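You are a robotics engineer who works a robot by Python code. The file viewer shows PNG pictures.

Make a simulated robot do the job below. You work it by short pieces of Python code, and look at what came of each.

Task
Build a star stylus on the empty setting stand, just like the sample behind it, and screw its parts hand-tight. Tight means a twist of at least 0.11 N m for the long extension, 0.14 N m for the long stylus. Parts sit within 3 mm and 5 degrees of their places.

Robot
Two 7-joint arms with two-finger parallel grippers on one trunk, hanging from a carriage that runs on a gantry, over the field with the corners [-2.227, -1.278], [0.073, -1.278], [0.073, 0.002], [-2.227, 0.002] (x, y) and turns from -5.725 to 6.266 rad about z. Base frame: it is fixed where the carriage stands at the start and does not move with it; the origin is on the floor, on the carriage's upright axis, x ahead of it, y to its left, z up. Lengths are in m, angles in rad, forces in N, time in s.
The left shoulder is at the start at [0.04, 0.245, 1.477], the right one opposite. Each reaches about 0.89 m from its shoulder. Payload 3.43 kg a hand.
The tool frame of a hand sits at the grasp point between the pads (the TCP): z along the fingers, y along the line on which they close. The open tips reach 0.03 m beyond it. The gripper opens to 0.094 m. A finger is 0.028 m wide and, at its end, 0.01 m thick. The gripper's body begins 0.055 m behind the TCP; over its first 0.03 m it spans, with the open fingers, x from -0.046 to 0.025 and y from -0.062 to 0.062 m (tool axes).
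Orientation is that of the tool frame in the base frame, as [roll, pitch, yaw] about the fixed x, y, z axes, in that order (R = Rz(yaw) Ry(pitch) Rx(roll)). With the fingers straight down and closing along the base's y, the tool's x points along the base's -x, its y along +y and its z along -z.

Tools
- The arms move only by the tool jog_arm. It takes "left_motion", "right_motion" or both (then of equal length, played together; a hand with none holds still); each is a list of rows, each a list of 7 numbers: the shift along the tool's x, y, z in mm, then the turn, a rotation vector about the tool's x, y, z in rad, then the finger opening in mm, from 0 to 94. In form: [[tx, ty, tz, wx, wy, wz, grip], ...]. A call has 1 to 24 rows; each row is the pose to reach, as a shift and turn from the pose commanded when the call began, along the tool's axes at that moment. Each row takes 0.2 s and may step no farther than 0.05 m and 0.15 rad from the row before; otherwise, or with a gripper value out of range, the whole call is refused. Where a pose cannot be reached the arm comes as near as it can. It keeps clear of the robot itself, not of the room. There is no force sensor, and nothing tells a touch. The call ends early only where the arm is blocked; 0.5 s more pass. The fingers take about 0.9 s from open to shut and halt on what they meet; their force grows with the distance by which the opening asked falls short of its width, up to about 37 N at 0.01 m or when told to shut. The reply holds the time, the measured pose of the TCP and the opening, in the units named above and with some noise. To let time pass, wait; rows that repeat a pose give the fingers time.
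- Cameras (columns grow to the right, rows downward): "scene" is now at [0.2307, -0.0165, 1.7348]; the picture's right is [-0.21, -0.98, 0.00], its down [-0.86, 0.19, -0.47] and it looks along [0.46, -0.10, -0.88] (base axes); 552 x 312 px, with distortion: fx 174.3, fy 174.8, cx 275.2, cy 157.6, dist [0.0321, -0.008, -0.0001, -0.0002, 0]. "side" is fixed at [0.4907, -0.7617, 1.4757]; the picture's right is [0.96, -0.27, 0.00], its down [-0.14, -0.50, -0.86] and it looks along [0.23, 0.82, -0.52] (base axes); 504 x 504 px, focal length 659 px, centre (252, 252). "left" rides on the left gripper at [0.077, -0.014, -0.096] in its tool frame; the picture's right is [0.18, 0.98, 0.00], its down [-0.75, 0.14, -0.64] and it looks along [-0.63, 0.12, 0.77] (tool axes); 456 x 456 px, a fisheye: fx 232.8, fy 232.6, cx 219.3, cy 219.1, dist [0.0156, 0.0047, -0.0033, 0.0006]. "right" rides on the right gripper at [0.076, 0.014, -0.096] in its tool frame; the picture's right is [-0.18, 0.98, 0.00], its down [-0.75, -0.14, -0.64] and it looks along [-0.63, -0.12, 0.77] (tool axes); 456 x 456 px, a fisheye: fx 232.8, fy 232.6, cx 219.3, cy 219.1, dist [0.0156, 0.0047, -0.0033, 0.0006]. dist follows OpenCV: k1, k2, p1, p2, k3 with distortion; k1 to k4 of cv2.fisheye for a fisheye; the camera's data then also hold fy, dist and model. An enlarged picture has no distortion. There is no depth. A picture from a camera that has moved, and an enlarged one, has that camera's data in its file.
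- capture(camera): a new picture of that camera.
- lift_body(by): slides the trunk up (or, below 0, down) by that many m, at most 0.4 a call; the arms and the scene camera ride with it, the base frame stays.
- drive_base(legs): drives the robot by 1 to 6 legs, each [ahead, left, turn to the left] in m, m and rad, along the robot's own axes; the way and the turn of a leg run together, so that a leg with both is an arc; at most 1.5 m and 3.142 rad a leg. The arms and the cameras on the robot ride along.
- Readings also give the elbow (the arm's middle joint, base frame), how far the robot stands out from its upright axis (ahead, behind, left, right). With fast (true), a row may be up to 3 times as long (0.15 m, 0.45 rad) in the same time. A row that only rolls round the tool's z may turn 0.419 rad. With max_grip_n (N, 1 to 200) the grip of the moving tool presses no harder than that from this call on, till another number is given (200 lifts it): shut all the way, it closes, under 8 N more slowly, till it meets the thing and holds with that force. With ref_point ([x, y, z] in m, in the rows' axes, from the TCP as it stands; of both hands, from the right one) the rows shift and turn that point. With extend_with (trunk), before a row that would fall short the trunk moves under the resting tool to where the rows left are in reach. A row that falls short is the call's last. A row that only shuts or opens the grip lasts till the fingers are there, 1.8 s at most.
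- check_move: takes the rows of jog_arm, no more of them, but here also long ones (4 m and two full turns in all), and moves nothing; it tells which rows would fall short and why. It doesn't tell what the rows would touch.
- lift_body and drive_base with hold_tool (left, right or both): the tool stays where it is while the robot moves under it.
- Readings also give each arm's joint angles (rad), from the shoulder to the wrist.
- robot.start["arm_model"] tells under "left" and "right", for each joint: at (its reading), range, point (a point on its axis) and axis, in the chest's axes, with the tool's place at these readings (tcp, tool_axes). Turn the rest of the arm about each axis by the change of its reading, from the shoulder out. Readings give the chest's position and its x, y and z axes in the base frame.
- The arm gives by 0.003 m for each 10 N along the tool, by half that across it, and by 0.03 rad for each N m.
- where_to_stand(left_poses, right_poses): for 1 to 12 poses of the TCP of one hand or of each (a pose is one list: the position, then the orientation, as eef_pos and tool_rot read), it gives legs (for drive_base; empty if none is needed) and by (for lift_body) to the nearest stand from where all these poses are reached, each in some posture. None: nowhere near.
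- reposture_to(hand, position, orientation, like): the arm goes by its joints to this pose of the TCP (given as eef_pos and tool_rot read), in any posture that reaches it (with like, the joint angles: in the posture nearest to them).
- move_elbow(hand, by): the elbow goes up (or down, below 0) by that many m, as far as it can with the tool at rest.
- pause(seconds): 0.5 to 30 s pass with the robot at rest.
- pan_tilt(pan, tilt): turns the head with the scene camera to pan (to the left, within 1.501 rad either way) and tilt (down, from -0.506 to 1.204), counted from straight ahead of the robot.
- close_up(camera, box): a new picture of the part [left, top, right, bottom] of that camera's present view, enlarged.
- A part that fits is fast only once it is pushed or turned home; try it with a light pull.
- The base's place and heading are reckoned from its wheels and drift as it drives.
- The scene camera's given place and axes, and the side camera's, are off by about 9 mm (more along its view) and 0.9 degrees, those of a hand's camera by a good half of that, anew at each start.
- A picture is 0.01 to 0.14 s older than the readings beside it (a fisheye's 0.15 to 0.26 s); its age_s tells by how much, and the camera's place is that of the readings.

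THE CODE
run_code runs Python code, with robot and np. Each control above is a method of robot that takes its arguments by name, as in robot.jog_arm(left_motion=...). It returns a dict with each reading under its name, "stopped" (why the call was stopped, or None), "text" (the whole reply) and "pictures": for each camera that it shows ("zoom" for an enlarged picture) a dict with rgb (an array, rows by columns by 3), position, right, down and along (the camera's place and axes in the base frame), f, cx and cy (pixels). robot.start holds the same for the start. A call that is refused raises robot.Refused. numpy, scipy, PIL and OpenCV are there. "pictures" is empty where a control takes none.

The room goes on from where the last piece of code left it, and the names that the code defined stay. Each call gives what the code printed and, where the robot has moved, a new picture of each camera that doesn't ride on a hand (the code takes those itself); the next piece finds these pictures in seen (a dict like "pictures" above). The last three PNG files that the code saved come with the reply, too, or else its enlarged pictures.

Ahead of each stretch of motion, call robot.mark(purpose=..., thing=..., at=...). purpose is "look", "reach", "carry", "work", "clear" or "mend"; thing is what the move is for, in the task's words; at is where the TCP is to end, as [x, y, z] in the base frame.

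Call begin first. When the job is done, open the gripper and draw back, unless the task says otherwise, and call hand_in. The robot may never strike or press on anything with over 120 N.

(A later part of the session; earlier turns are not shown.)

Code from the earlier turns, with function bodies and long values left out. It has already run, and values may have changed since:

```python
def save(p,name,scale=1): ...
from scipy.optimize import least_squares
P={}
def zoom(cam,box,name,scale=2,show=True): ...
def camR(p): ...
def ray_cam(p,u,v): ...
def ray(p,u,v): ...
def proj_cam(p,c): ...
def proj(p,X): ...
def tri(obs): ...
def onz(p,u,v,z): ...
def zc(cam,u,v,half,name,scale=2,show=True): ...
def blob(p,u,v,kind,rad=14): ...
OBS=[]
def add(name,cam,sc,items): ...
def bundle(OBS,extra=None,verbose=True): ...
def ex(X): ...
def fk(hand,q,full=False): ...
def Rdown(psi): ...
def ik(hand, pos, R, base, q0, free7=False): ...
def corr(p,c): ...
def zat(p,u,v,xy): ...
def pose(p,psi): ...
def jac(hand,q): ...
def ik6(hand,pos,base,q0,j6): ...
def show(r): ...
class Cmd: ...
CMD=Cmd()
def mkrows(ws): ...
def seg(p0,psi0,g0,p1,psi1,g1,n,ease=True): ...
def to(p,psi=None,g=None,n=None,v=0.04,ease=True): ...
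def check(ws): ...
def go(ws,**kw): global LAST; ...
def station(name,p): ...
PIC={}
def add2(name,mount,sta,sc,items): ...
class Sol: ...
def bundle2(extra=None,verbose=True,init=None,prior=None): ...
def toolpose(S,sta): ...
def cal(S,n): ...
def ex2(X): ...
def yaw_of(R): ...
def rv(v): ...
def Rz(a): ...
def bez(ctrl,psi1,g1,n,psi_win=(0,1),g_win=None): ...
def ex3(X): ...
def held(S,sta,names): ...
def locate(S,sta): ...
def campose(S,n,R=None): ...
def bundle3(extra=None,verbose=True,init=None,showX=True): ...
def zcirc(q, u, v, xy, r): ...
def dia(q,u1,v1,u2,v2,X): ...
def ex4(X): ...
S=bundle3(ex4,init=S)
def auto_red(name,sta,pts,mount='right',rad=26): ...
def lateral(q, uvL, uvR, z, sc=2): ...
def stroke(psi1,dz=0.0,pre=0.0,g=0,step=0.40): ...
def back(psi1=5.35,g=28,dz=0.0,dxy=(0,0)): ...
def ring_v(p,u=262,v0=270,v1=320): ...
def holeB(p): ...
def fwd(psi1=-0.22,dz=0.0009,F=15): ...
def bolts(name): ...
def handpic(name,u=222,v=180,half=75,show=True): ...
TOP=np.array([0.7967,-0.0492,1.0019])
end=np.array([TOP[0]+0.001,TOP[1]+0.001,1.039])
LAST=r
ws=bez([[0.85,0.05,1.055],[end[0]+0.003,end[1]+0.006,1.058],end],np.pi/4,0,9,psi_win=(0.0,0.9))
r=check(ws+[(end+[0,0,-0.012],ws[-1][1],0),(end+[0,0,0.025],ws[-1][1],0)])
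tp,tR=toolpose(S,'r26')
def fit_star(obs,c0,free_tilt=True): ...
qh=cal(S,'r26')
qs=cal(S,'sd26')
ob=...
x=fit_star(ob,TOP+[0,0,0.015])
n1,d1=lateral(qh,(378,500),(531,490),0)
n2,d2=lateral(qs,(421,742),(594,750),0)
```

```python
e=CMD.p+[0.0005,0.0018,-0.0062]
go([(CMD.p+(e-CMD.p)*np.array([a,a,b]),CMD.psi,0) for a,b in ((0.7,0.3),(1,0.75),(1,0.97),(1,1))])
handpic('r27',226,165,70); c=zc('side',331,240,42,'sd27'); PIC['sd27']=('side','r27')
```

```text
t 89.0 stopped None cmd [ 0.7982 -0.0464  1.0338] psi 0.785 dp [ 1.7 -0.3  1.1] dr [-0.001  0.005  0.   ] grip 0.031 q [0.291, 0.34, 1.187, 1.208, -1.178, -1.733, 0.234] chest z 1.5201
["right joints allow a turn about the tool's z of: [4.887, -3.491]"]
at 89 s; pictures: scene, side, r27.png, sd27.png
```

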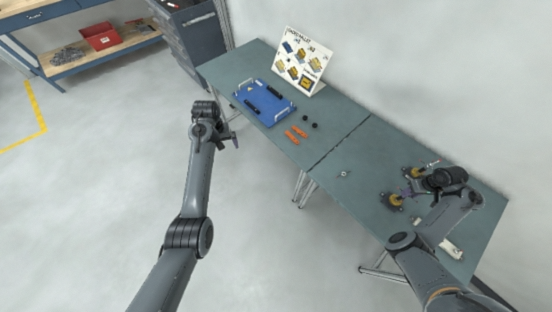

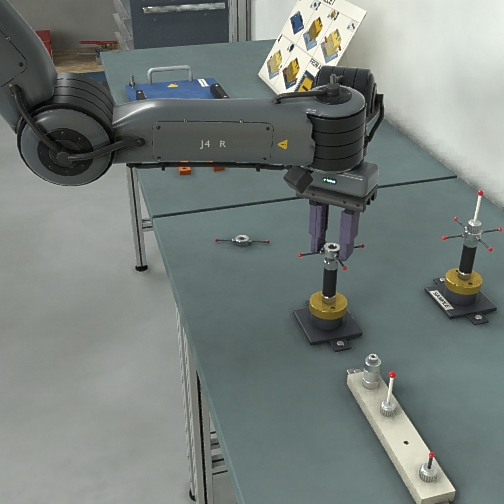

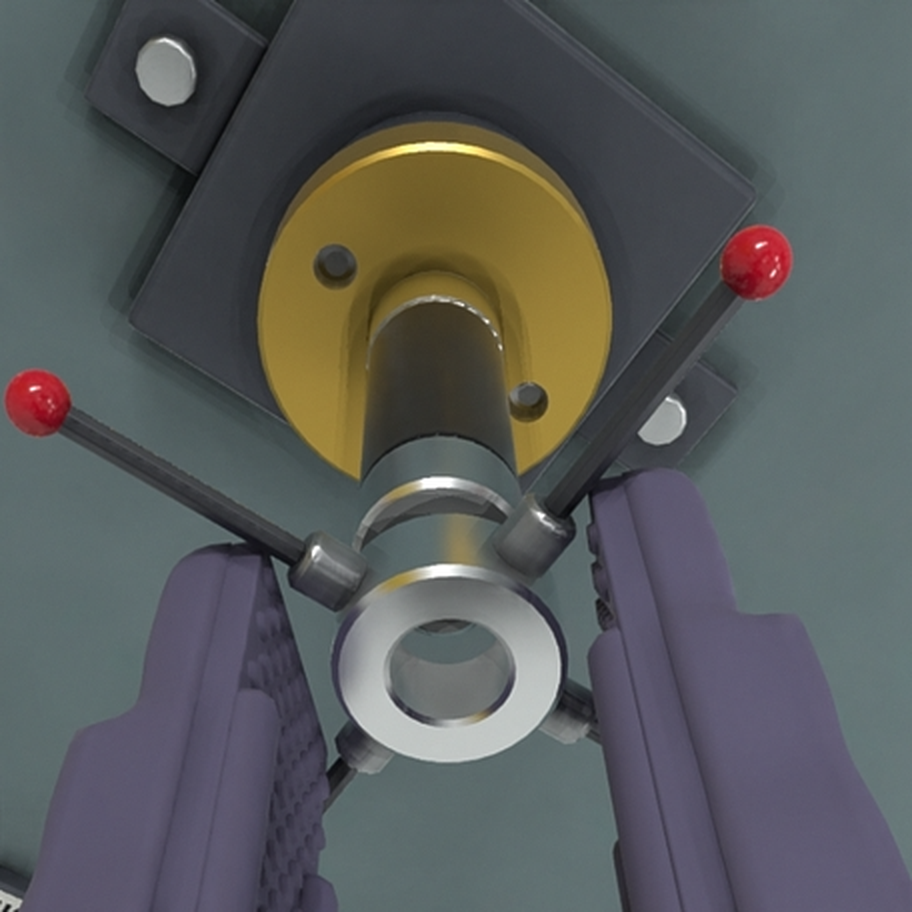

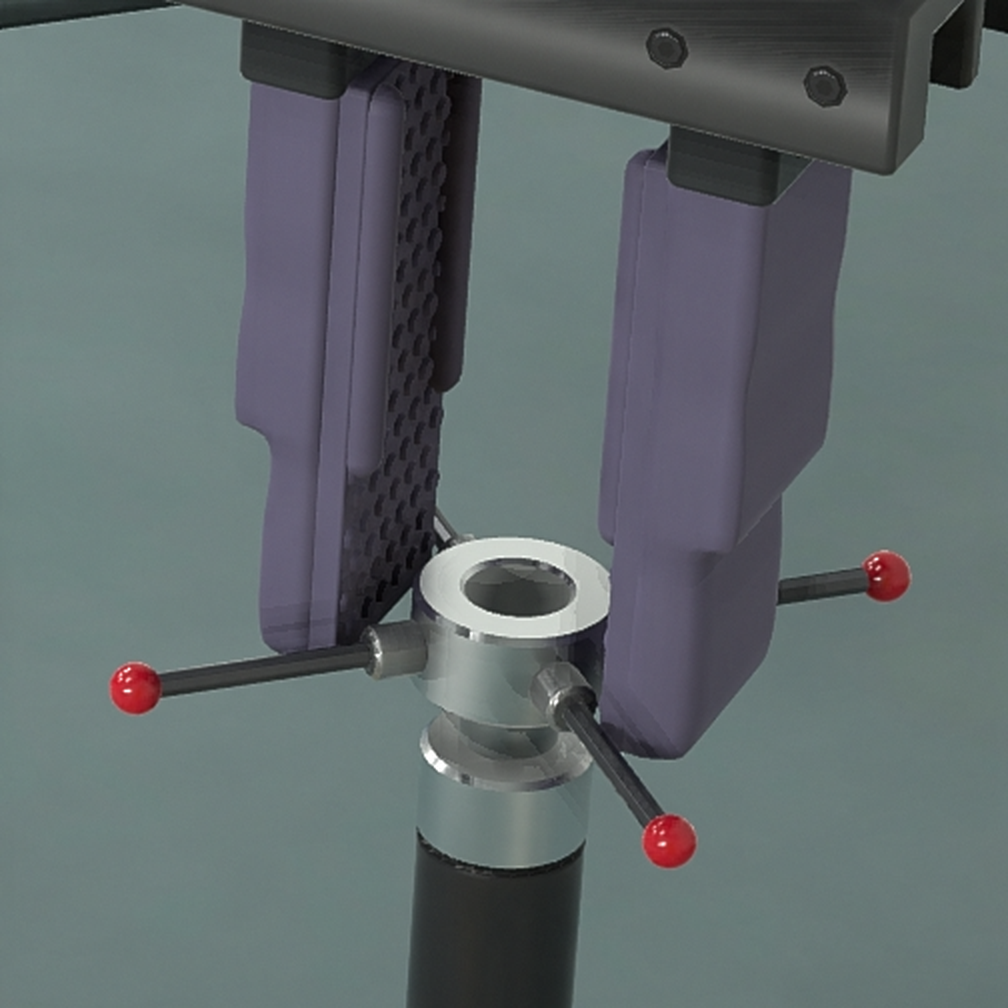

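```python
print('cmd', CMD.p, CMD.psi, 'last', LAST['clock'], LAST['right_eef_pos'])
if not any(o[0]=='r27' for o in OBS):
    add2('r27','right','r27',2,[('bR',166,72),('hB',335,265.5),('hA',528,401),('bL',661,419.5)])
    add2('sd27','side','r27',2,[('T_b3',825.5,87),('T_b2',667,48.5)])
locate(S,'r27'); tp,tR=toolpose(S,'r27'); print('tool',tp,yaw_of(tR),tR[:,2],'cmd',CMD.p)
qh=cal(S,'r27'); qs=cal(S,'sd27')
ob=[(qh,'Xm',*blob(P['r27'],378,131,'red',28)[:2],1.0),(qh,'Ym',*blob(P['r27'],19,201,'red',28)[:2],1.0),(qh,'top',225,336,1.0)]
ob+=[(qs,k,*blob(P['sd27'],u/2,v/2,'red',20)[:2],0.4) for k,u,v in (('Xm',135,687),('Xp',886,575),('Ym',670,840))]+[(qs,'top',517/2,586/2,0.6)]
x=fit_star(ob,TOP+[0,0,0.008])
n1,d1=lateral(qh,(359,500),(519,490),0); n2,d2=lateral(qs,(421,742),(594,750),0)
print('lateral offsets of star mm: hand',(n1@x[:2]-d1)*1000,n1,'side',(n2@x[:2]-d2)*1000,n2,'star-top',(x[:3]-TOP)*1000)
```

```text
cmd [ 0.7982 -0.0464  1.0338] 0.7853981633974483 last 89.0 [0.7999, -0.0467, 1.0349]
locate r27 [ 0.0005 -0.0003 -0.0007  0.0002 -0.0019 -0.0001] max res 1.5
tool [ 0.7976 -0.0477  1.036 ] 0.787429830468898 [-0.0035 -0.0016 -1.    ] cmd [ 0.7982 -0.0464  1.0338]
star [ 0.7975 -0.0476  1.0086] rot deg [-0.0378  0.191   0.0791] max res 1.6
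lateral offsets of star mm: hand -0.651530149561208 [ 0.5935 -0.8049] side -0.07328887063984268 [ 0.9171 -0.3988] star-top [0.7628 1.6118 6.6802]
at 89 s; pictures: none, as the robot has not moved
```

```python
p=CMD.p+[-0.00055,-0.0013,0]
go([(p+[0,0,-dz],CMD.psi,0) for dz in (0.0,0.0008,0.0025,0.005,0.007,0.0079,0.008)])
handpic('r28',226,165,70); c=zc('side',331,240,42,'sd28'); PIC['sd28']=('side','r28')
```

```text
t 90.4 stopped None cmd [ 0.7976 -0.0477  1.0258] psi 0.785 dp [0.1 0.3 1.1] dr [-0.     0.001  0.001] grip 0.031 q [0.265, 0.349, 1.162, 1.196, -1.166, -1.693, 0.243] chest z 1.52
["right joints allow a turn about the tool's z of: [4.887, -3.491]"]
at 90 s; pictures: scene, side, r28.png, sd28.png
```

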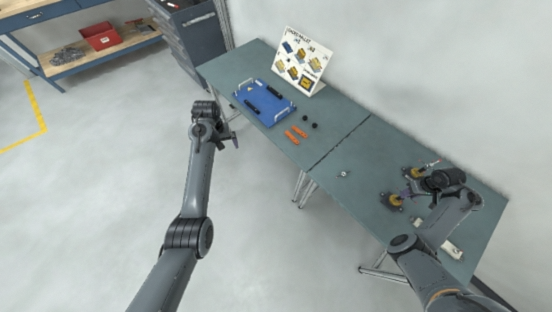

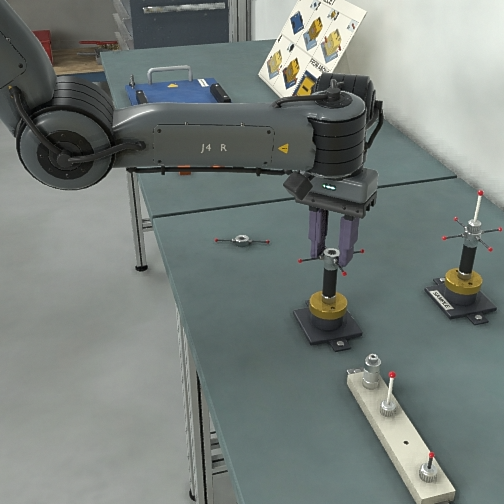

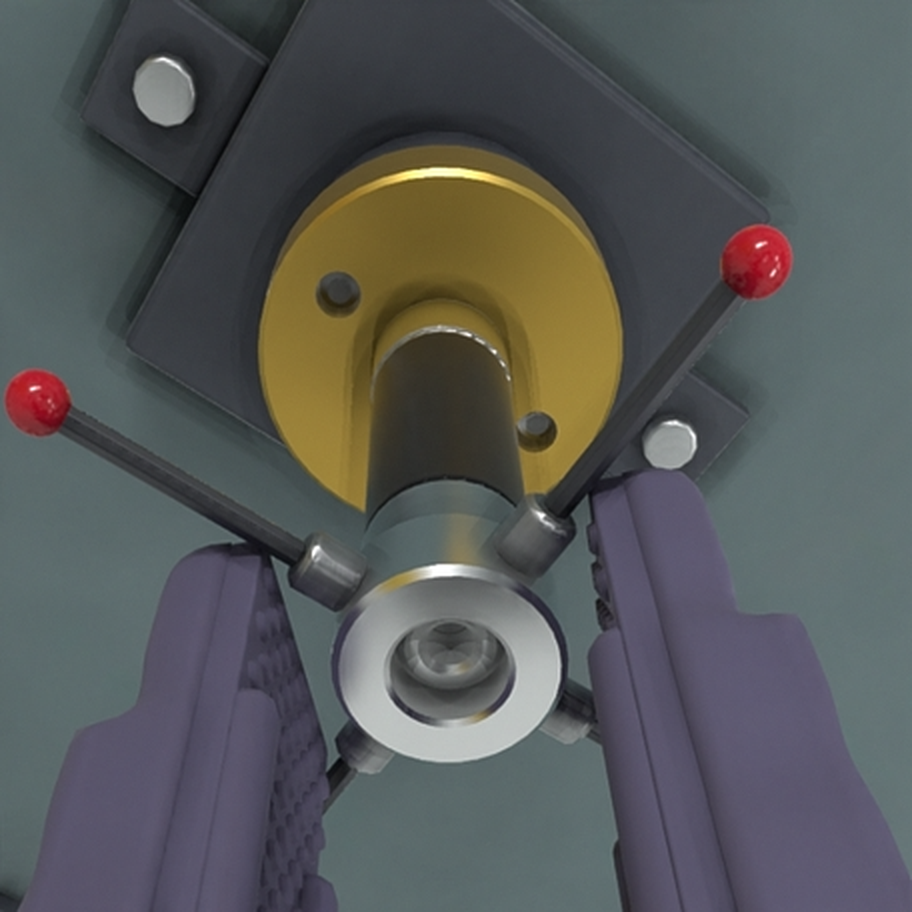

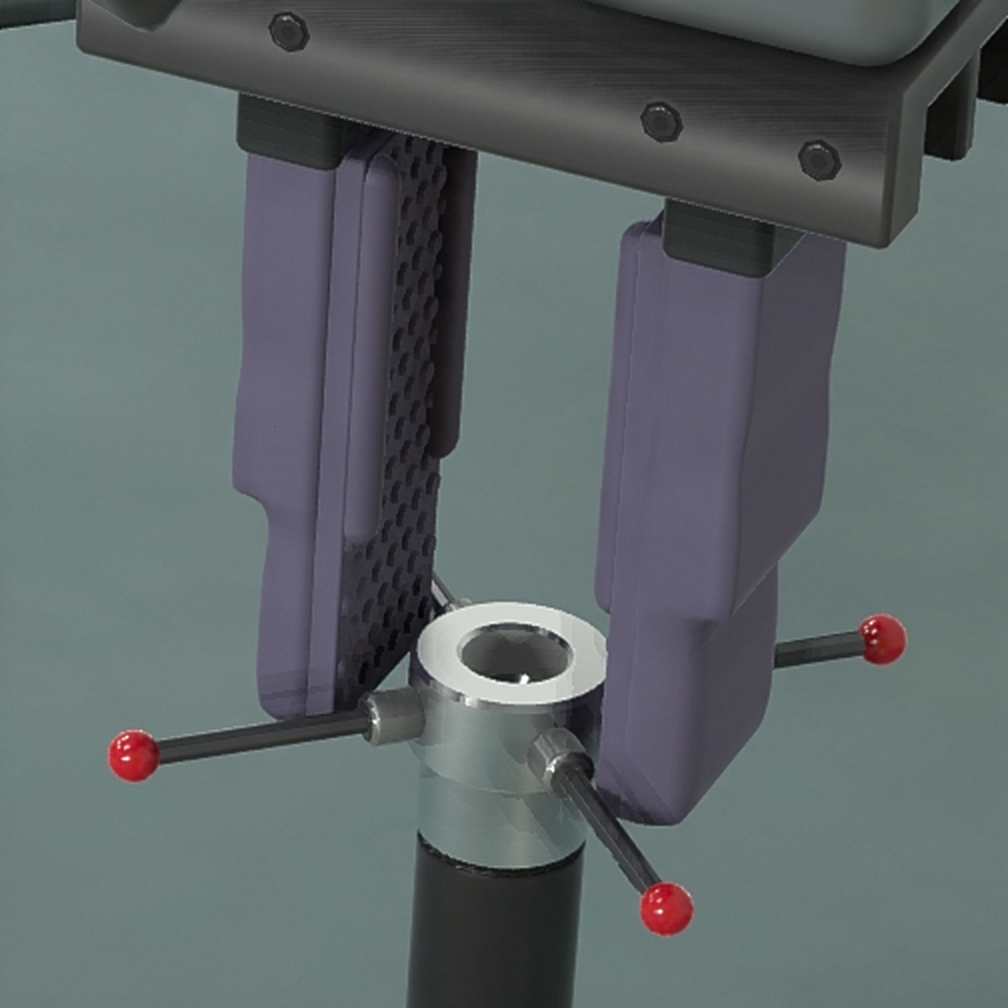

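```python
def star_side(name,guess=None):
    q=cal(S,name); ob=[]
    for k,m in {'Xp':[.046,0,0],'Xm':[-.046,0,0],'Yp':[0,.046,0],'Ym':[0,-.046,0]}.items():
        X=np.array([TOP[0],TOP[1],1.0011])+Rz(guess or 0)@np.array(m); u,v=proj(q,X)[0]
        try:
            u2,v2,rr=blob(P[name],u,v,'red',30); im=P[name]['rgb'][int(v2),int(u2)].astype(int)
            if 10.5<rr<15.5 and np.hypot(u2-u,v2-v)<25: ob.append((k,np.array(m),u2,v2))
        except Exception: pass
    def res(x): return np.concatenate([proj(q,np.array([TOP[0]+x[2]*0.917,TOP[1]-x[2]*0.399,x[0]])+Rz(x[1])@m)[0]-[u,v] for k,m,u,v in ob])
    s=least_squares(res,[1.001,0,0],x_scale=0.001); print(name,[o[0] for o in ob],'z %.4f yaw %.2f deg lateral %.2f mm res %.1f'%(s.x[0],np.degrees(s.x[1]),s.x[2]*1000,np.abs(s.fun).max())); return s.x
star_side('sd28'); print('sample arms z',S.X['mXp'][2])
Y=S.X['sty']; endY=np.array([Y[0]+0.0005,Y[1]+0.001,1.003])
p0=CMD.p.copy()
ws=bez([p0+[0,0,0.05],p0+[0,-0.03,0.04],[endY[0],endY[1]+0.05,1.04],endY],np.pi,34,20,psi_win=(0.16,0.96),g_win=0.4)
ws=[(p,psi,46 if g==0 else g) for p,psi,g in ws]; ws.append(ws[-1])
for w in ws: print(w[0],'tips %.3f'%(w[0][2]-0.028),'off %.3f'%np.linalg.norm(w[0][:2]-p0[:2]),round(w[1],2),w[2])
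r=check(ws)
```

```text
sd28 ['Xp', 'Xm', 'Ym'] z 1.0009 yaw 0.13 deg lateral 0.25 mm res 0.2
sample arms z 1.0011265551126727
[ 0.7977 -0.0479  1.0314] tips 1.003 off 0.000 0.79 46
[ 0.7977 -0.0488  1.0389] tips 1.011 off 0.001 0.79 46
[ 0.7977 -0.052   1.0475] tips 1.019 off 0.004 0.79 46
[ 0.7977 -0.0595  1.0548] tips 1.027 off 0.012 0.9 46
[ 0.7977 -0.0709  1.0582] tips 1.030 off 0.023 1.05 46
[ 0.7977 -0.0838  1.0586] tips 1.031 off 0.036 1.2 46
[ 0.7977 -0.0975  1.0573] tips 1.029 off 0.050 1.34 46
[ 0.7977 -0.1117  1.0549] tips 1.027 off 0.064 1.49 34
[ 0.7977 -0.1262  1.0516] tips 1.024 off 0.078 1.64 34
[ 0.7978 -0.1407  1.0478] tips 1.020 off 0.093 1.79 34
[ 0.7978 -0.1552  1.0436] tips 1.016 off 0.107 1.93 34
[ 0.7978 -0.1693  1.0391] tips 1.011 off 0.122 2.08 34
[ 0.7978 -0.1829  1.0344] tips 1.006 off 0.135 2.23 34
[ 0.7978 -0.1958  1.0295] tips 1.001 off 0.148 2.38 34
[ 0.7978 -0.2077  1.0245] tips 0.996 off 0.160 2.52 34
[ 0.7978 -0.2186  1.0195] tips 0.992 off 0.171 2.67 34
[ 0.7978 -0.2281  1.0148] tips 0.987 off 0.180 2.82 34
[ 0.7979 -0.2361  1.0102] tips 0.982 off 0.188 2.96 34
[ 0.7979 -0.2425  1.0062] tips 0.978 off 0.195 3.11 34
[ 0.7979 -0.2471  1.003 ] tips 0.975 off 0.199 3.14 34
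[ 0.7979 -0.2471  1.003 ] tips 0.975 off 0.199 3.14 34
every row is in reach
at 90 s; pictures: scene, side
```

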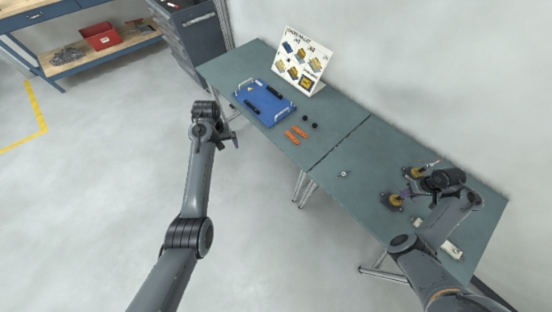

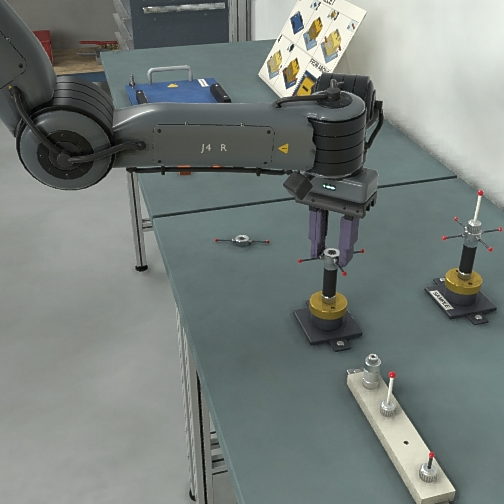

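```python
robot.mark(purpose='clear',thing='four-way star',at=[float(TOP[0]),float(TOP[1]),1.05])
go([(CMD.p.copy(),CMD.psi,46)])
robot.mark(purpose='reach',thing='long stylus',at=[float(Y[0]),float(Y[1]),0.930])
go(ws)
handpic('r29',222,160,74); c=zc('side',331,255,42,'sd29'); PIC['sd29']=('side',None); star_side('sd29')
```

```text
t 91.2 stopped None cmd [ 0.7976 -0.0477  1.0258] psi 0.785 dp [ 0.6 -1.1 -0.7] dr [0.001 0.003 0.001] grip 0.0461 q [0.264, 0.351, 1.159, 1.192, -1.164, -1.686, 0.243] chest z 1.5199
["right joints allow a turn about the tool's z of: [4.887, -3.491]"]
t 97.4 stopped None cmd [ 0.7979 -0.2471  1.003 ] psi 3.142 dp [ 2.2 -0.8  0.7] dr [-0.001  0.002 -0.001] grip 0.0351 q [-0.021, 0.557, 1.414, 0.977, -1.148, -1.459, -2.381] chest z 1.52
["right joints allow a turn about the tool's z of: [6.283, -2.094]"]
sd29 ['Xm', 'Ym'] z 1.0008 yaw 0.11 deg lateral 0.24 mm res 0.2
at 97 s; pictures: scene, side, r29.png, sd29.png
```

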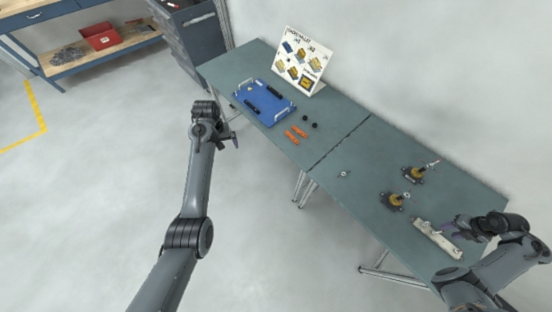

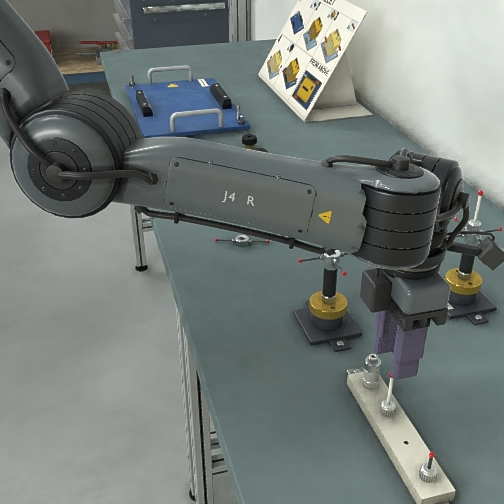

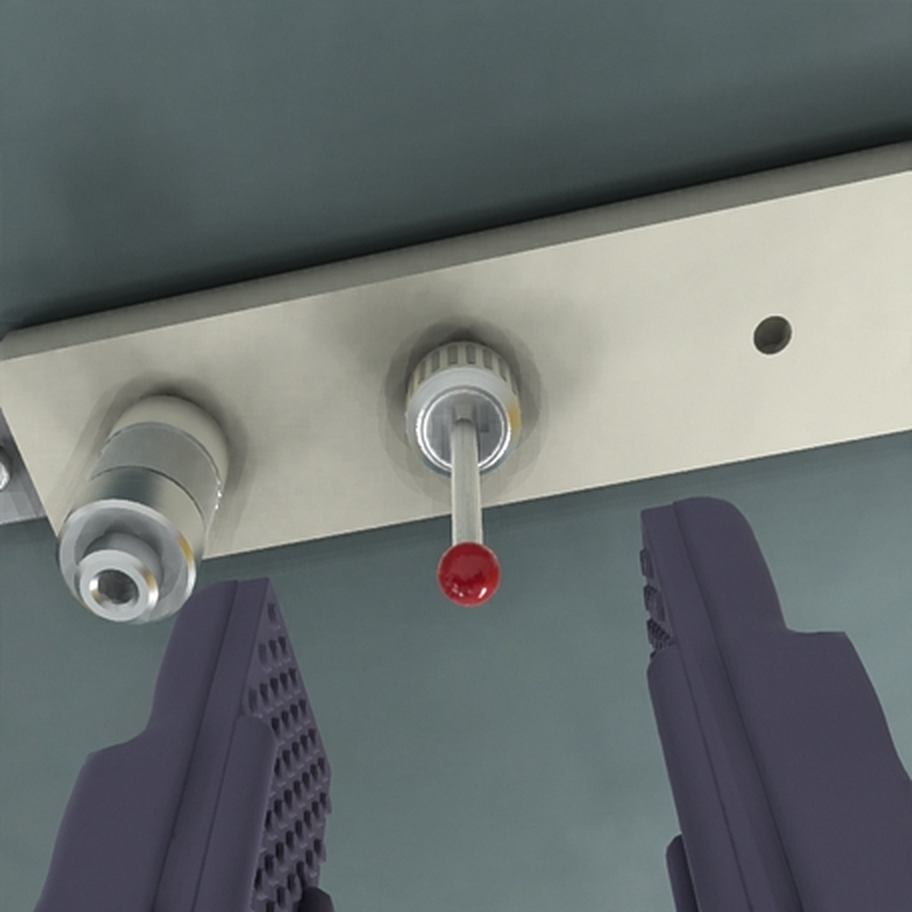

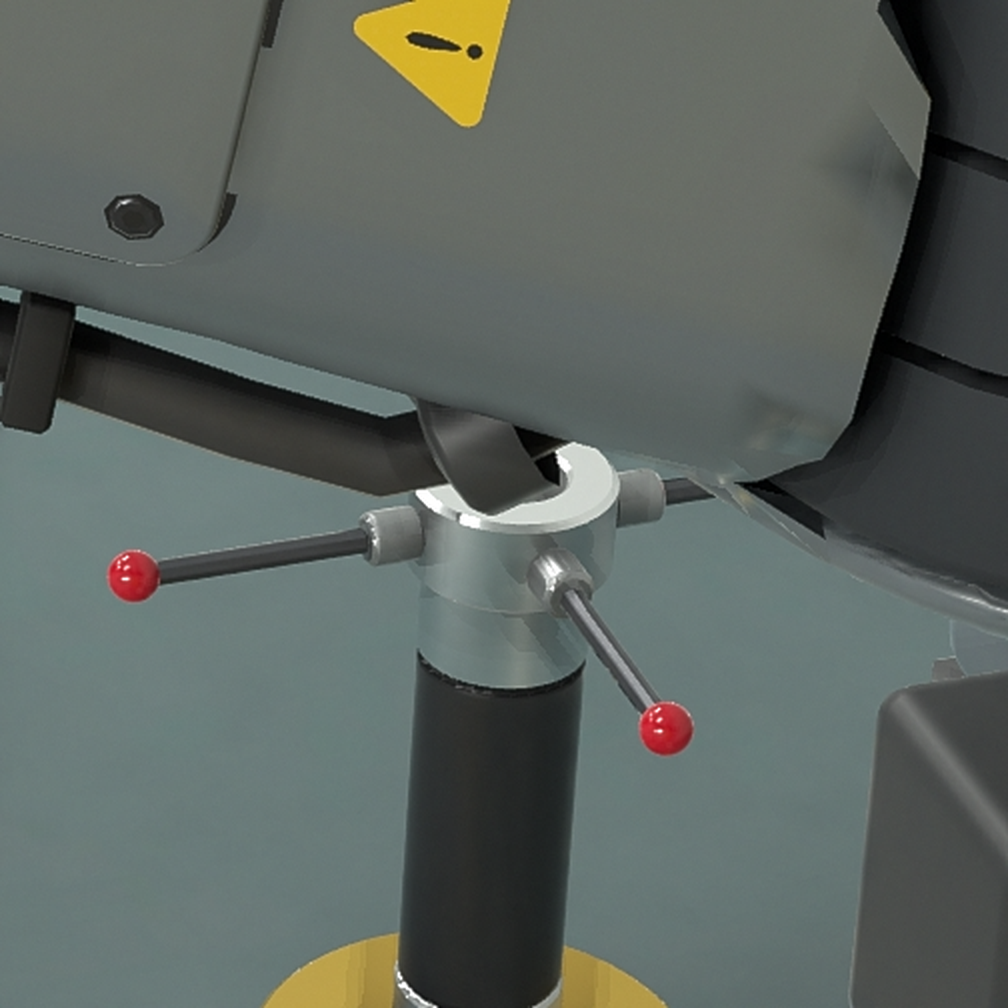

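```python
print(LAST['right_elbow'])
q=np.array(LAST['right_joint angles']); base=(0.074,-0.001,1.051,1.52)
for j6 in np.arange(-1.4,0.45,0.2):
    q,e=ik6('right',CMD.p,base,q,j6); f=fk('right',q,True); el=Rz(base[2])@f[2][3]+[base[0],base[1],base[3]]
    print(np.round(q,2),'j7 here %.2f'%(q[6]-np.pi),np.round(el,3),'e %.1f'%e)
for t in ([0.798,-0.247,0.929],[0.797,-0.049,1.07],[0.797,-0.049,1.04]):
    for j6 in (-0.2,0.0,0.2):
        qq,e=ik6('right',t,base,q,j6); print(t,np.round(qq,2),'e %.1f'%e)
```

```text
[0.4856, -0.1922, 1.2471]
[-0.05  0.58  1.37  0.95 -1.22 -1.4   0.86] j7 here -2.28 [ 0.487 -0.201  1.254] e 0.0
[-0.15  0.67  1.22  0.88 -1.34 -1.2   1.09] j7 here -2.05 [ 0.497 -0.228  1.274] e 0.0
[-0.24  0.75  1.07  0.87 -1.36 -1.    1.24] j7 here -1.91 [ 0.504 -0.248  1.293] e 0.0
[-0.33  0.82  0.91  0.87 -1.35 -0.8   1.36] j7 here -1.78 [ 0.511 -0.265  1.312] e 0.0
[-0.42  0.9   0.76  0.89 -1.32 -0.6   1.47] j7 here -1.67 [ 0.519 -0.278  1.333] e 0.0
[-0.52  0.98  0.61  0.93 -1.26 -0.4   1.59] j7 here -1.55 [ 0.529 -0.289  1.357] e 0.0
[-0.62  1.08  0.46  0.97 -1.17 -0.2   1.73] j7 here -1.41 [ 0.542 -0.295  1.385] e 0.0
[-0.74  1.2   0.3   1.03 -1.03 -0.    1.89] j7 here -1.25 [ 0.558 -0.295  1.417] e 0.0
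[-0.92  1.36  0.15  1.11 -0.8   0.2   2.13] j7 here -1.01 [ 0.58  -0.282  1.456] e 0.0
[-1.07  1.67 -0.26  1.21 -0.25  0.4   2.62] j7 here -0.52 [ 0.619 -0.225  1.505] e 0.0
[0.798, -0.247, 0.929] [-0.24  1.01  0.14  0.61 -1.05 -0.2   1.5 ] e 0.0
[0.798, -0.247, 0.929] [-0.24  1.09 -0.13  0.67 -0.97  0.    1.69] e 0.0
[0.798, -0.247, 0.929] [-0.21  1.2  -0.49  0.76 -0.81  0.2   1.95] e 0.0
[0.797, -0.049, 1.07] [-0.13  1.3  -0.09  1.3  -1.28 -0.2   2.32] e 0.0
[0.797, -0.049, 1.07] [ 0.26  1.47 -0.74  1.36 -1.08  0.    2.46] e 0.0
[0.797, -0.049, 1.07] [-1.03  1.76  0.21  1.43 -0.77  0.2   2.69] e 0.0
[0.797, -0.049, 1.04] [-0.04  1.27 -0.23  1.24 -1.21 -0.2   2.28] e 0.0
[0.797, -0.049, 1.04] [ 0.37  1.42 -0.91  1.29 -1.02  0.    2.44] e 0.0
[0.797, -0.049, 1.04] [-1.15  1.82  0.2   1.43 -0.61  0.2   2.76] e 8.5
at 97 s; pictures: none, as the robot has not moved
```

```python
r=robot.move_elbow(hand='right',by=0.18); LAST=r; show(r); print('dp',(np.array(r['right_eef_pos'])-CMD.p)*1000,r['right_tool_rot']); print([l for l in r['text'].split('\n') if not l.startswith(('left_','right_e','right_t','chest'))])
handpic('r30',222,160,74); c=zc('side',400,365,48,'sd30'); PIC['sd30']=('side','r30')
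```

```text
{'stopped': None, 'clock': 99.9, 'right_eef_pos': [0.7996, -0.2478, 1.0036], 'right_tool_rot': [-3.14, 0.001, -0.004], 'right_grip_width': 0.036, 'right_joint angles': [-0.77, 1.236, 0.267, 1.038, -0.995, 0.049, -1.208], 'right_elbow': [0.5587, -0.2933, 1.4232], 'robot x, y, heading': [0.0732, -0.0041, 1.051], 'chest position': [0.073, -0.0012, 1.5208]}
dp [ 1.7453 -0.7095  0.6   ] [-3.14, 0.001, -0.004]
['clock: 99.9', 'right_grip_width: 0.036', 'right_joint angles: [-0.77, 1.236, 0.267, 1.038, -0.995, 0.049, -1.208]', 'trunk travel left (down, up): [-0.672, 0.109]', 'robot x, y, heading: [0.0732, -0.0041, 1.051]', 'stands out: [0.697, 0.095, 0.312, 0.852]', 'head pan, tilt: [-0.215, 1.079]']
at 100 s; pictures: scene, side, r30.png, sd30.png
```

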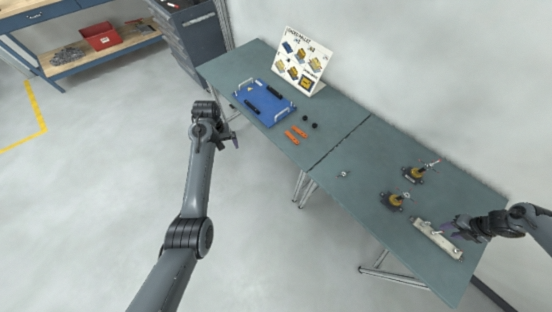

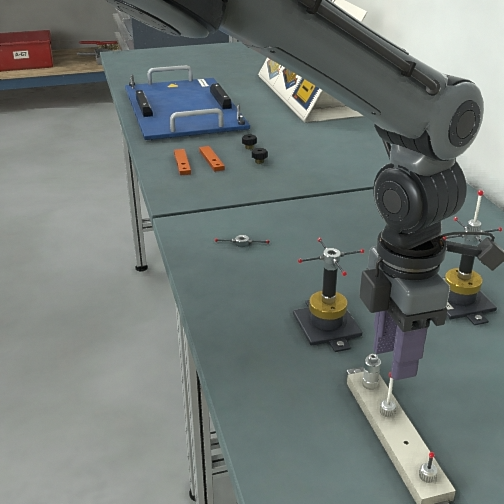

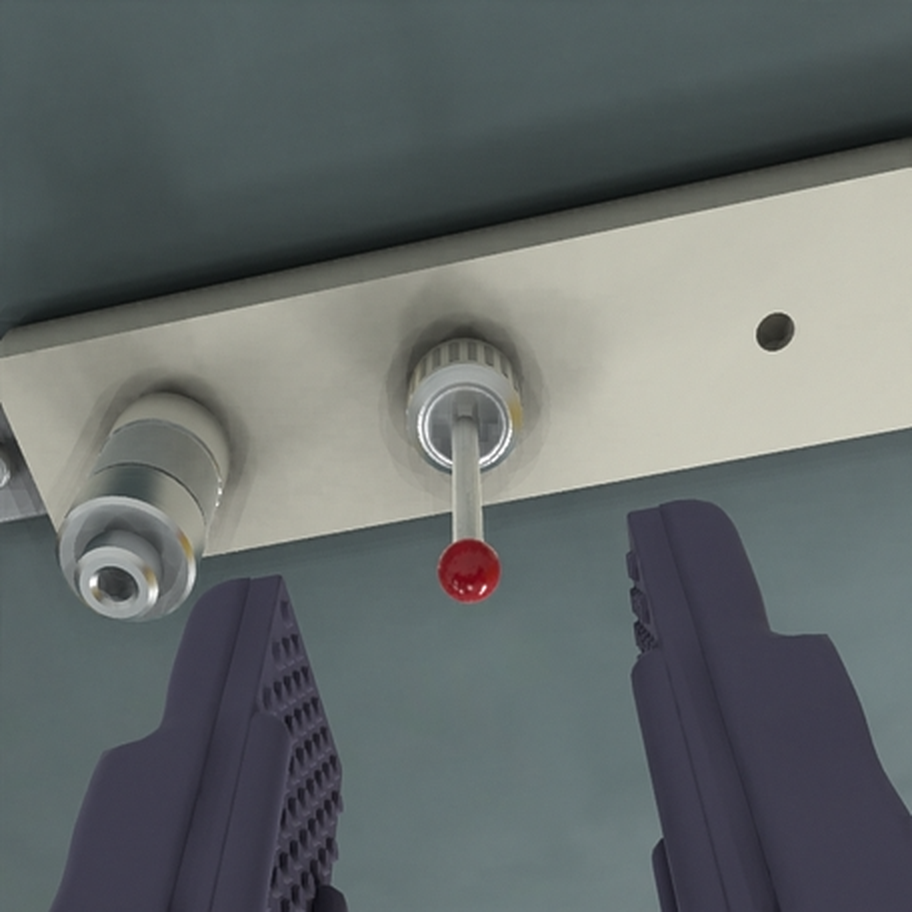

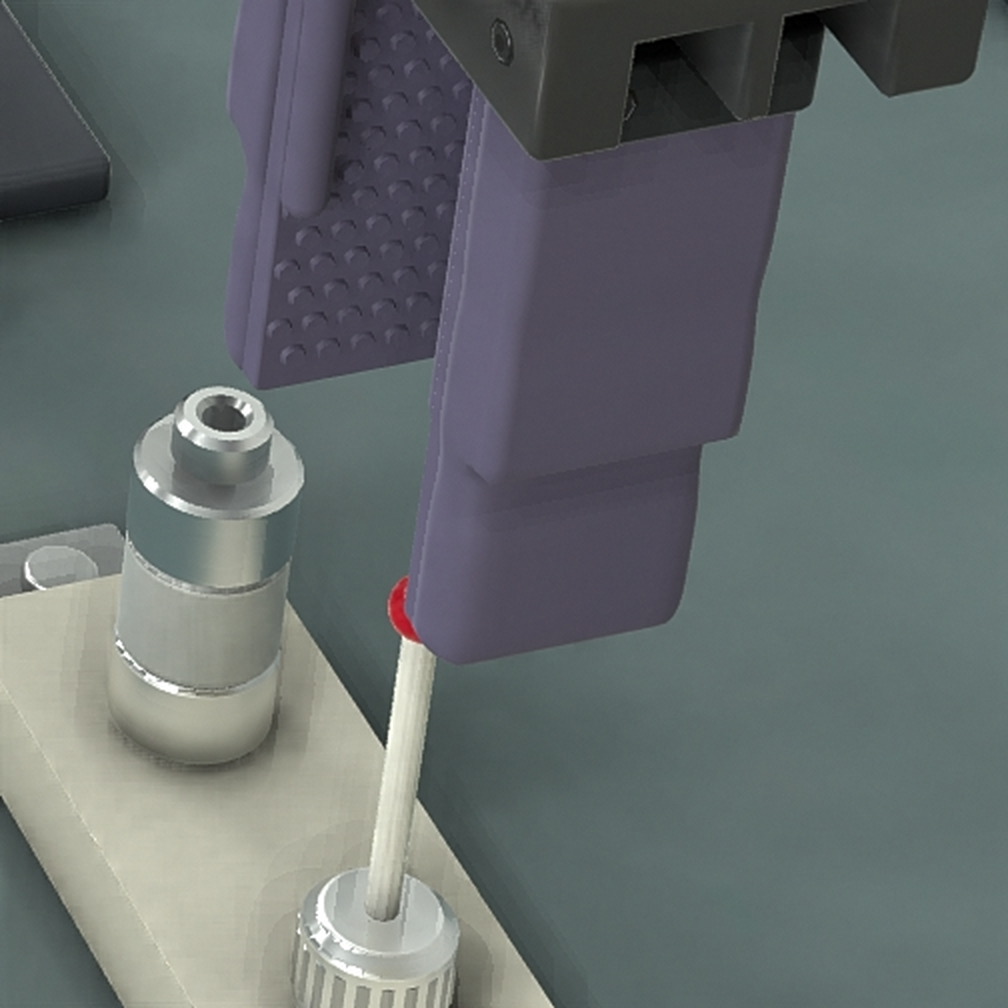

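```python
PIC['sd11_f']=('side',None); S.X['rh']=onz(cal(S,'sd11_f'),442.5/2,899/2,0.8968); print(S.X['rh'])
add2('r30','right','r30',2,[('sty',469,571,'red',22),('sext',114,583),('rh',776,331.5)])
add2('sd30','side','r30',2,[('T_c0',502.5,42)])
locate(S,'r30'); tp,tR=toolpose(S,'r30'); print('tool',tp,yaw_of(tR),tR[:,2],'cmd',CMD.p,'sty-tool',(S.X['sty']-tp)*1000)
d=S.X['sty']-tp; e=CMD.p+[d[0],d[1],0.9315-tp[2]]
ws=[(CMD.p+(e-CMD.p)*np.array([a,a,b]),CMD.psi,34) for a,b in ((0.5,0.12),(1,0.34),(1,0.58),(1,0.8),(1,0.94),(1,0.995),(1,1))]
if np.linalg.norm(d[:2])<0.004 and 'every row' in check(ws)['text']:
    go(ws,max_grip_n=15)
    handpic('r31',222,200,74); c=zc('side',392,392,42,'sd31'); PIC['sd31']=('side','r31')
```

```text
[ 0.7976 -0.298   0.8968]
locate r30 [-0.0012  0.0007  0.0011  0.0013  0.0002  0.0007] max res 2.8
tool [ 0.7974 -0.2483  1.006 ] 3.139945556545771 [-0.0011  0.0009 -1.    ] cmd [ 0.7979 -0.2471  1.003 ] sty-tool [ -0.08     0.2115 -49.222 ]
every row is in reach
t 101.6 stopped None cmd [ 0.7978 -0.2469  0.9285] psi 3.142 dp [-1.  -2.6 -0.5] dr [ 0.001  0.001 -0.002] grip 0.0335 q [-0.225, 1.11, -0.208, 0.661, -0.944, 0.049, -1.414] chest z 1.5208
["right joints allow a turn about the tool's z of: [6.283, -2.094]"]
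at 102 s; pictures: scene, side, r31.png, sd31.png
```

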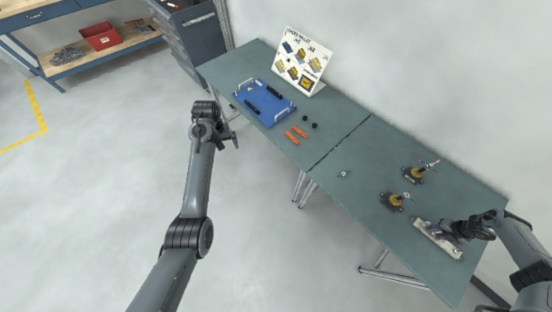

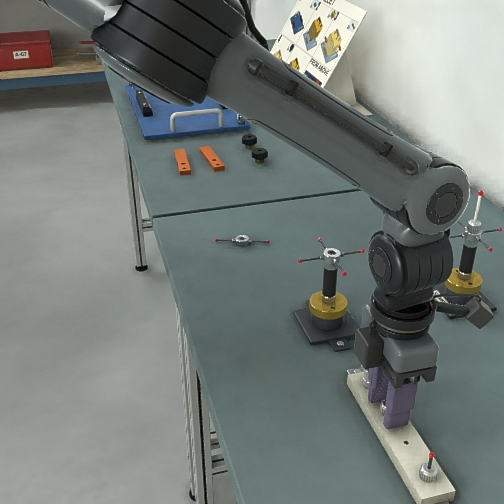

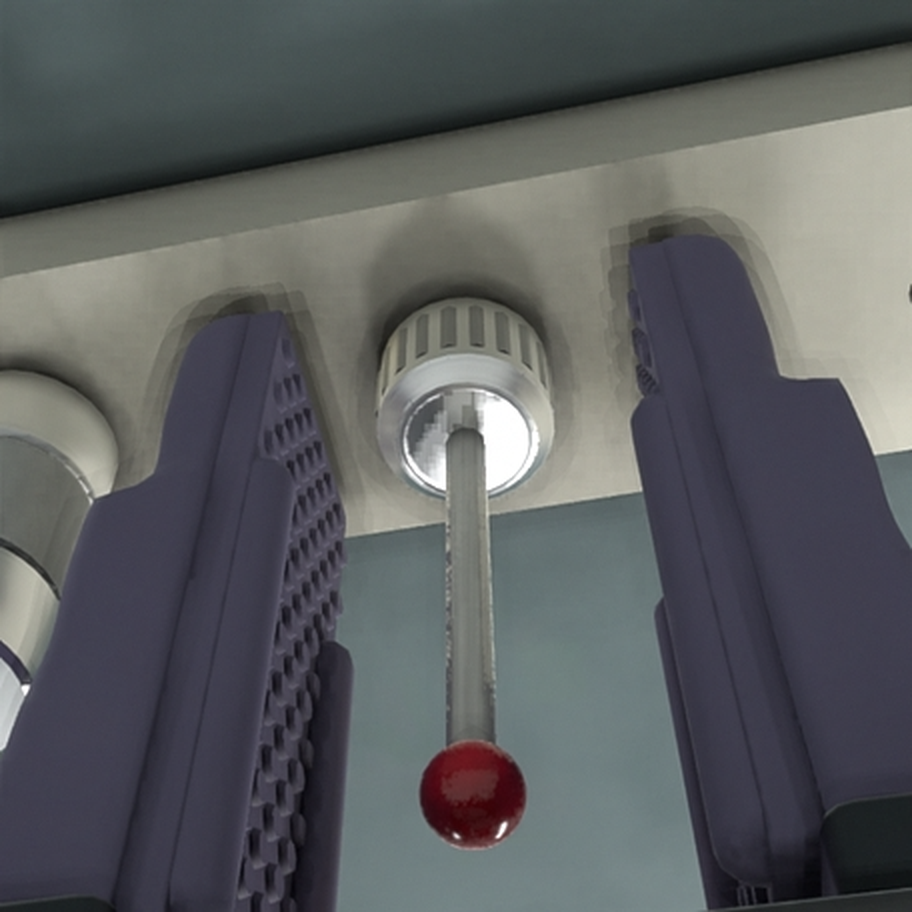

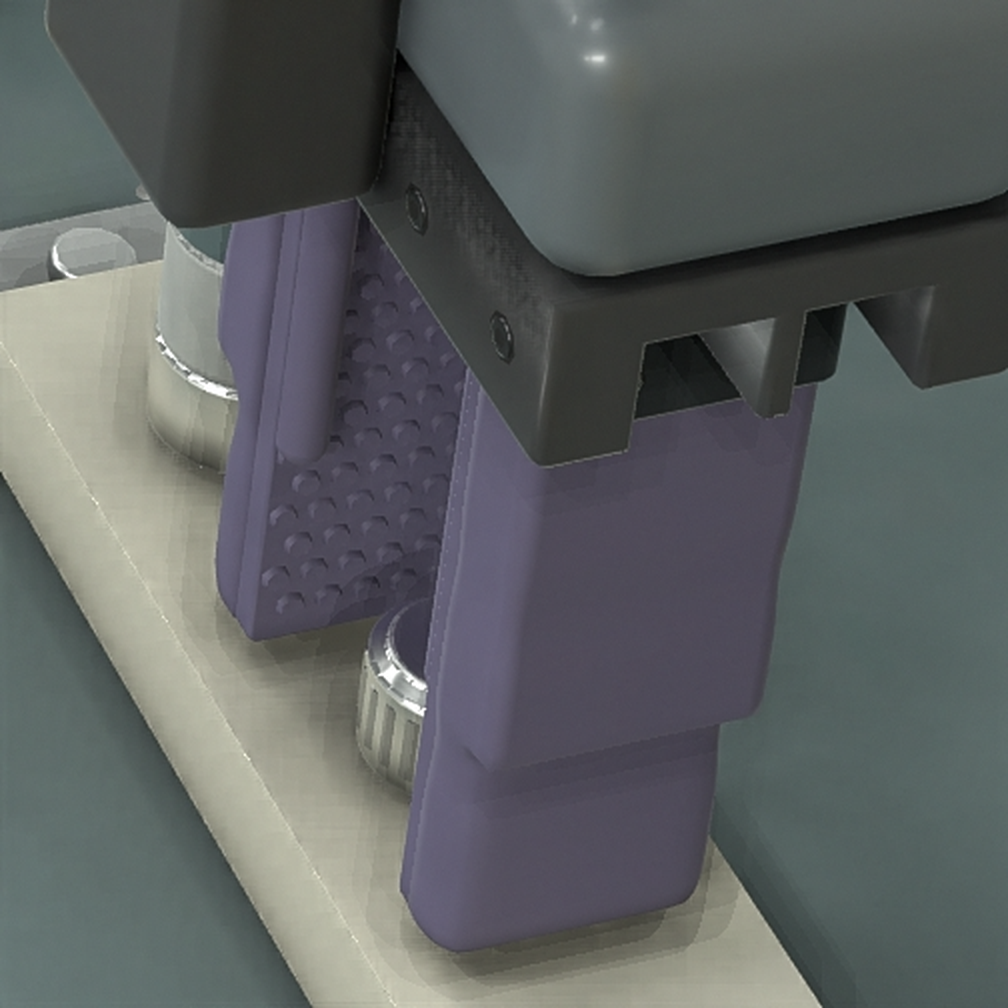

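```python
u,v,rr=blob(P['r31'],236.5,397.5,'red',36); print(u,v,rr); add2('r31','right','r31',1,[('sty',236.3,397.6)])
b=zc('right',315,150,50,'r31b'); PIC['r31b']=('right','r31')
add2('sd31','side','r31',2,[('T_c0',501.5,336)])
locate(S,'r31'); q=cal(S,'r31b'); print(proj(q,S.X['rh'])*2,proj(q,S.X['ssty'])*2)
u,v=proj(q,S.X['rh'])[0]; add2('r31b','right','r31',1,[('rh',u,v,'dark',26)])
locate(S,'r31'); tp,tR=toolpose(S,'r31'); print('tool',tp,yaw_of(tR),tR[:,2],'cmd',CMD.p,'ball-tool',(S.X['sty']-tp)*1000,'tips above rack',(tp[2]-0.0302-0.8968)*1000)
```

```text
236.76122082585277 397.1319569120287 26.63070457981699
locate r31 [ 0.0006  0.0008 -0.0009  0.0011  0.      0.0007] max res 3.6
[[272.8924 679.9037]] [[1169.0252  784.7225]]
locate r31 [ 0.0004  0.001  -0.001   0.0027  0.0006  0.0006] max res 3.1
tool [ 0.7964 -0.2492  0.9303] 3.1397345774995706 [-0.0023  0.0012 -1.    ] cmd [ 0.7978 -0.2469  0.9285] ball-tool [ 0.9534  1.1099 26.4455] tips above rack 3.3474737483875083
at 102 s; pictures: r31b.png
```

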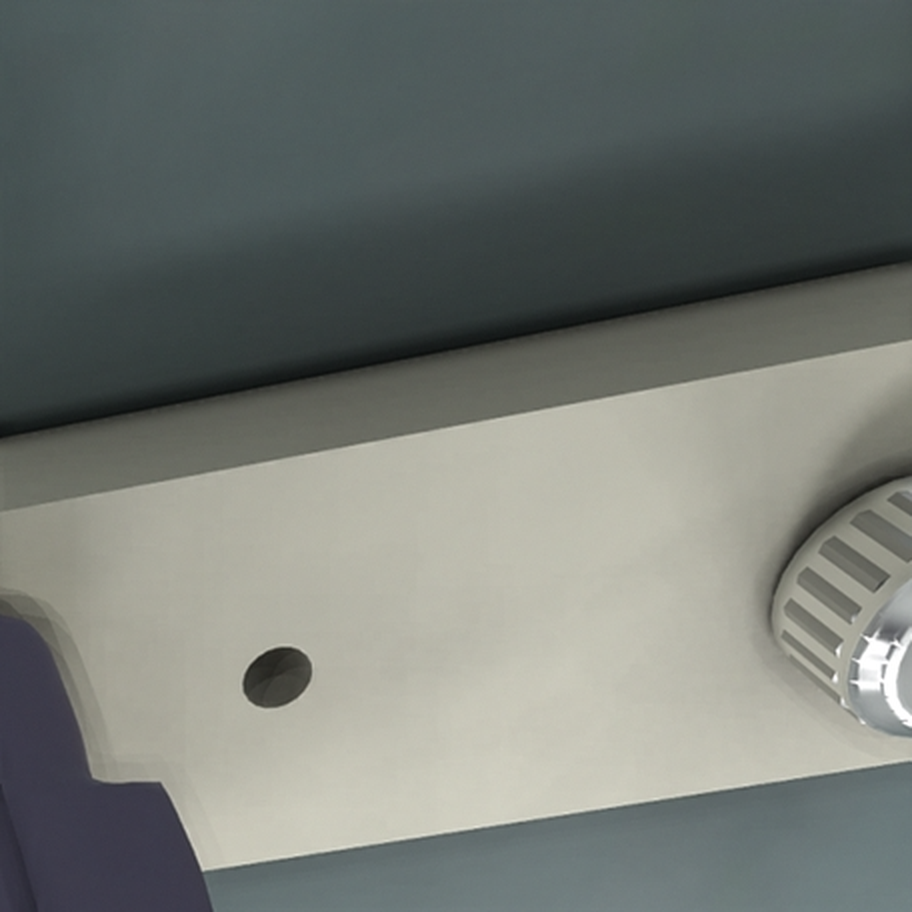

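```python
p=CMD.p+[0.0007,0.0007,-0.0003]
go([(p,CMD.psi,28),(p,CMD.psi,0)],max_grip_n=15)
handpic('r32',222,200,74); c=zc('side',392,392,42,'sd32'); PIC['sd32']=('side','r32')
```

```text
t 103.2 stopped None cmd [ 0.7985 -0.2462  0.9282] psi 3.142 dp [-0.1 -2.3 -0.5] dr [ 0.001  0.001 -0.002] grip 0.0171 q [-0.202, 1.107, -0.223, 0.644, -0.946, 0.049, -1.424] chest z 1.5208
["right joints allow a turn about the tool's z of: [6.283, -2.094]"]
at 103 s; pictures: scene, side, r32.png, sd32.png
```

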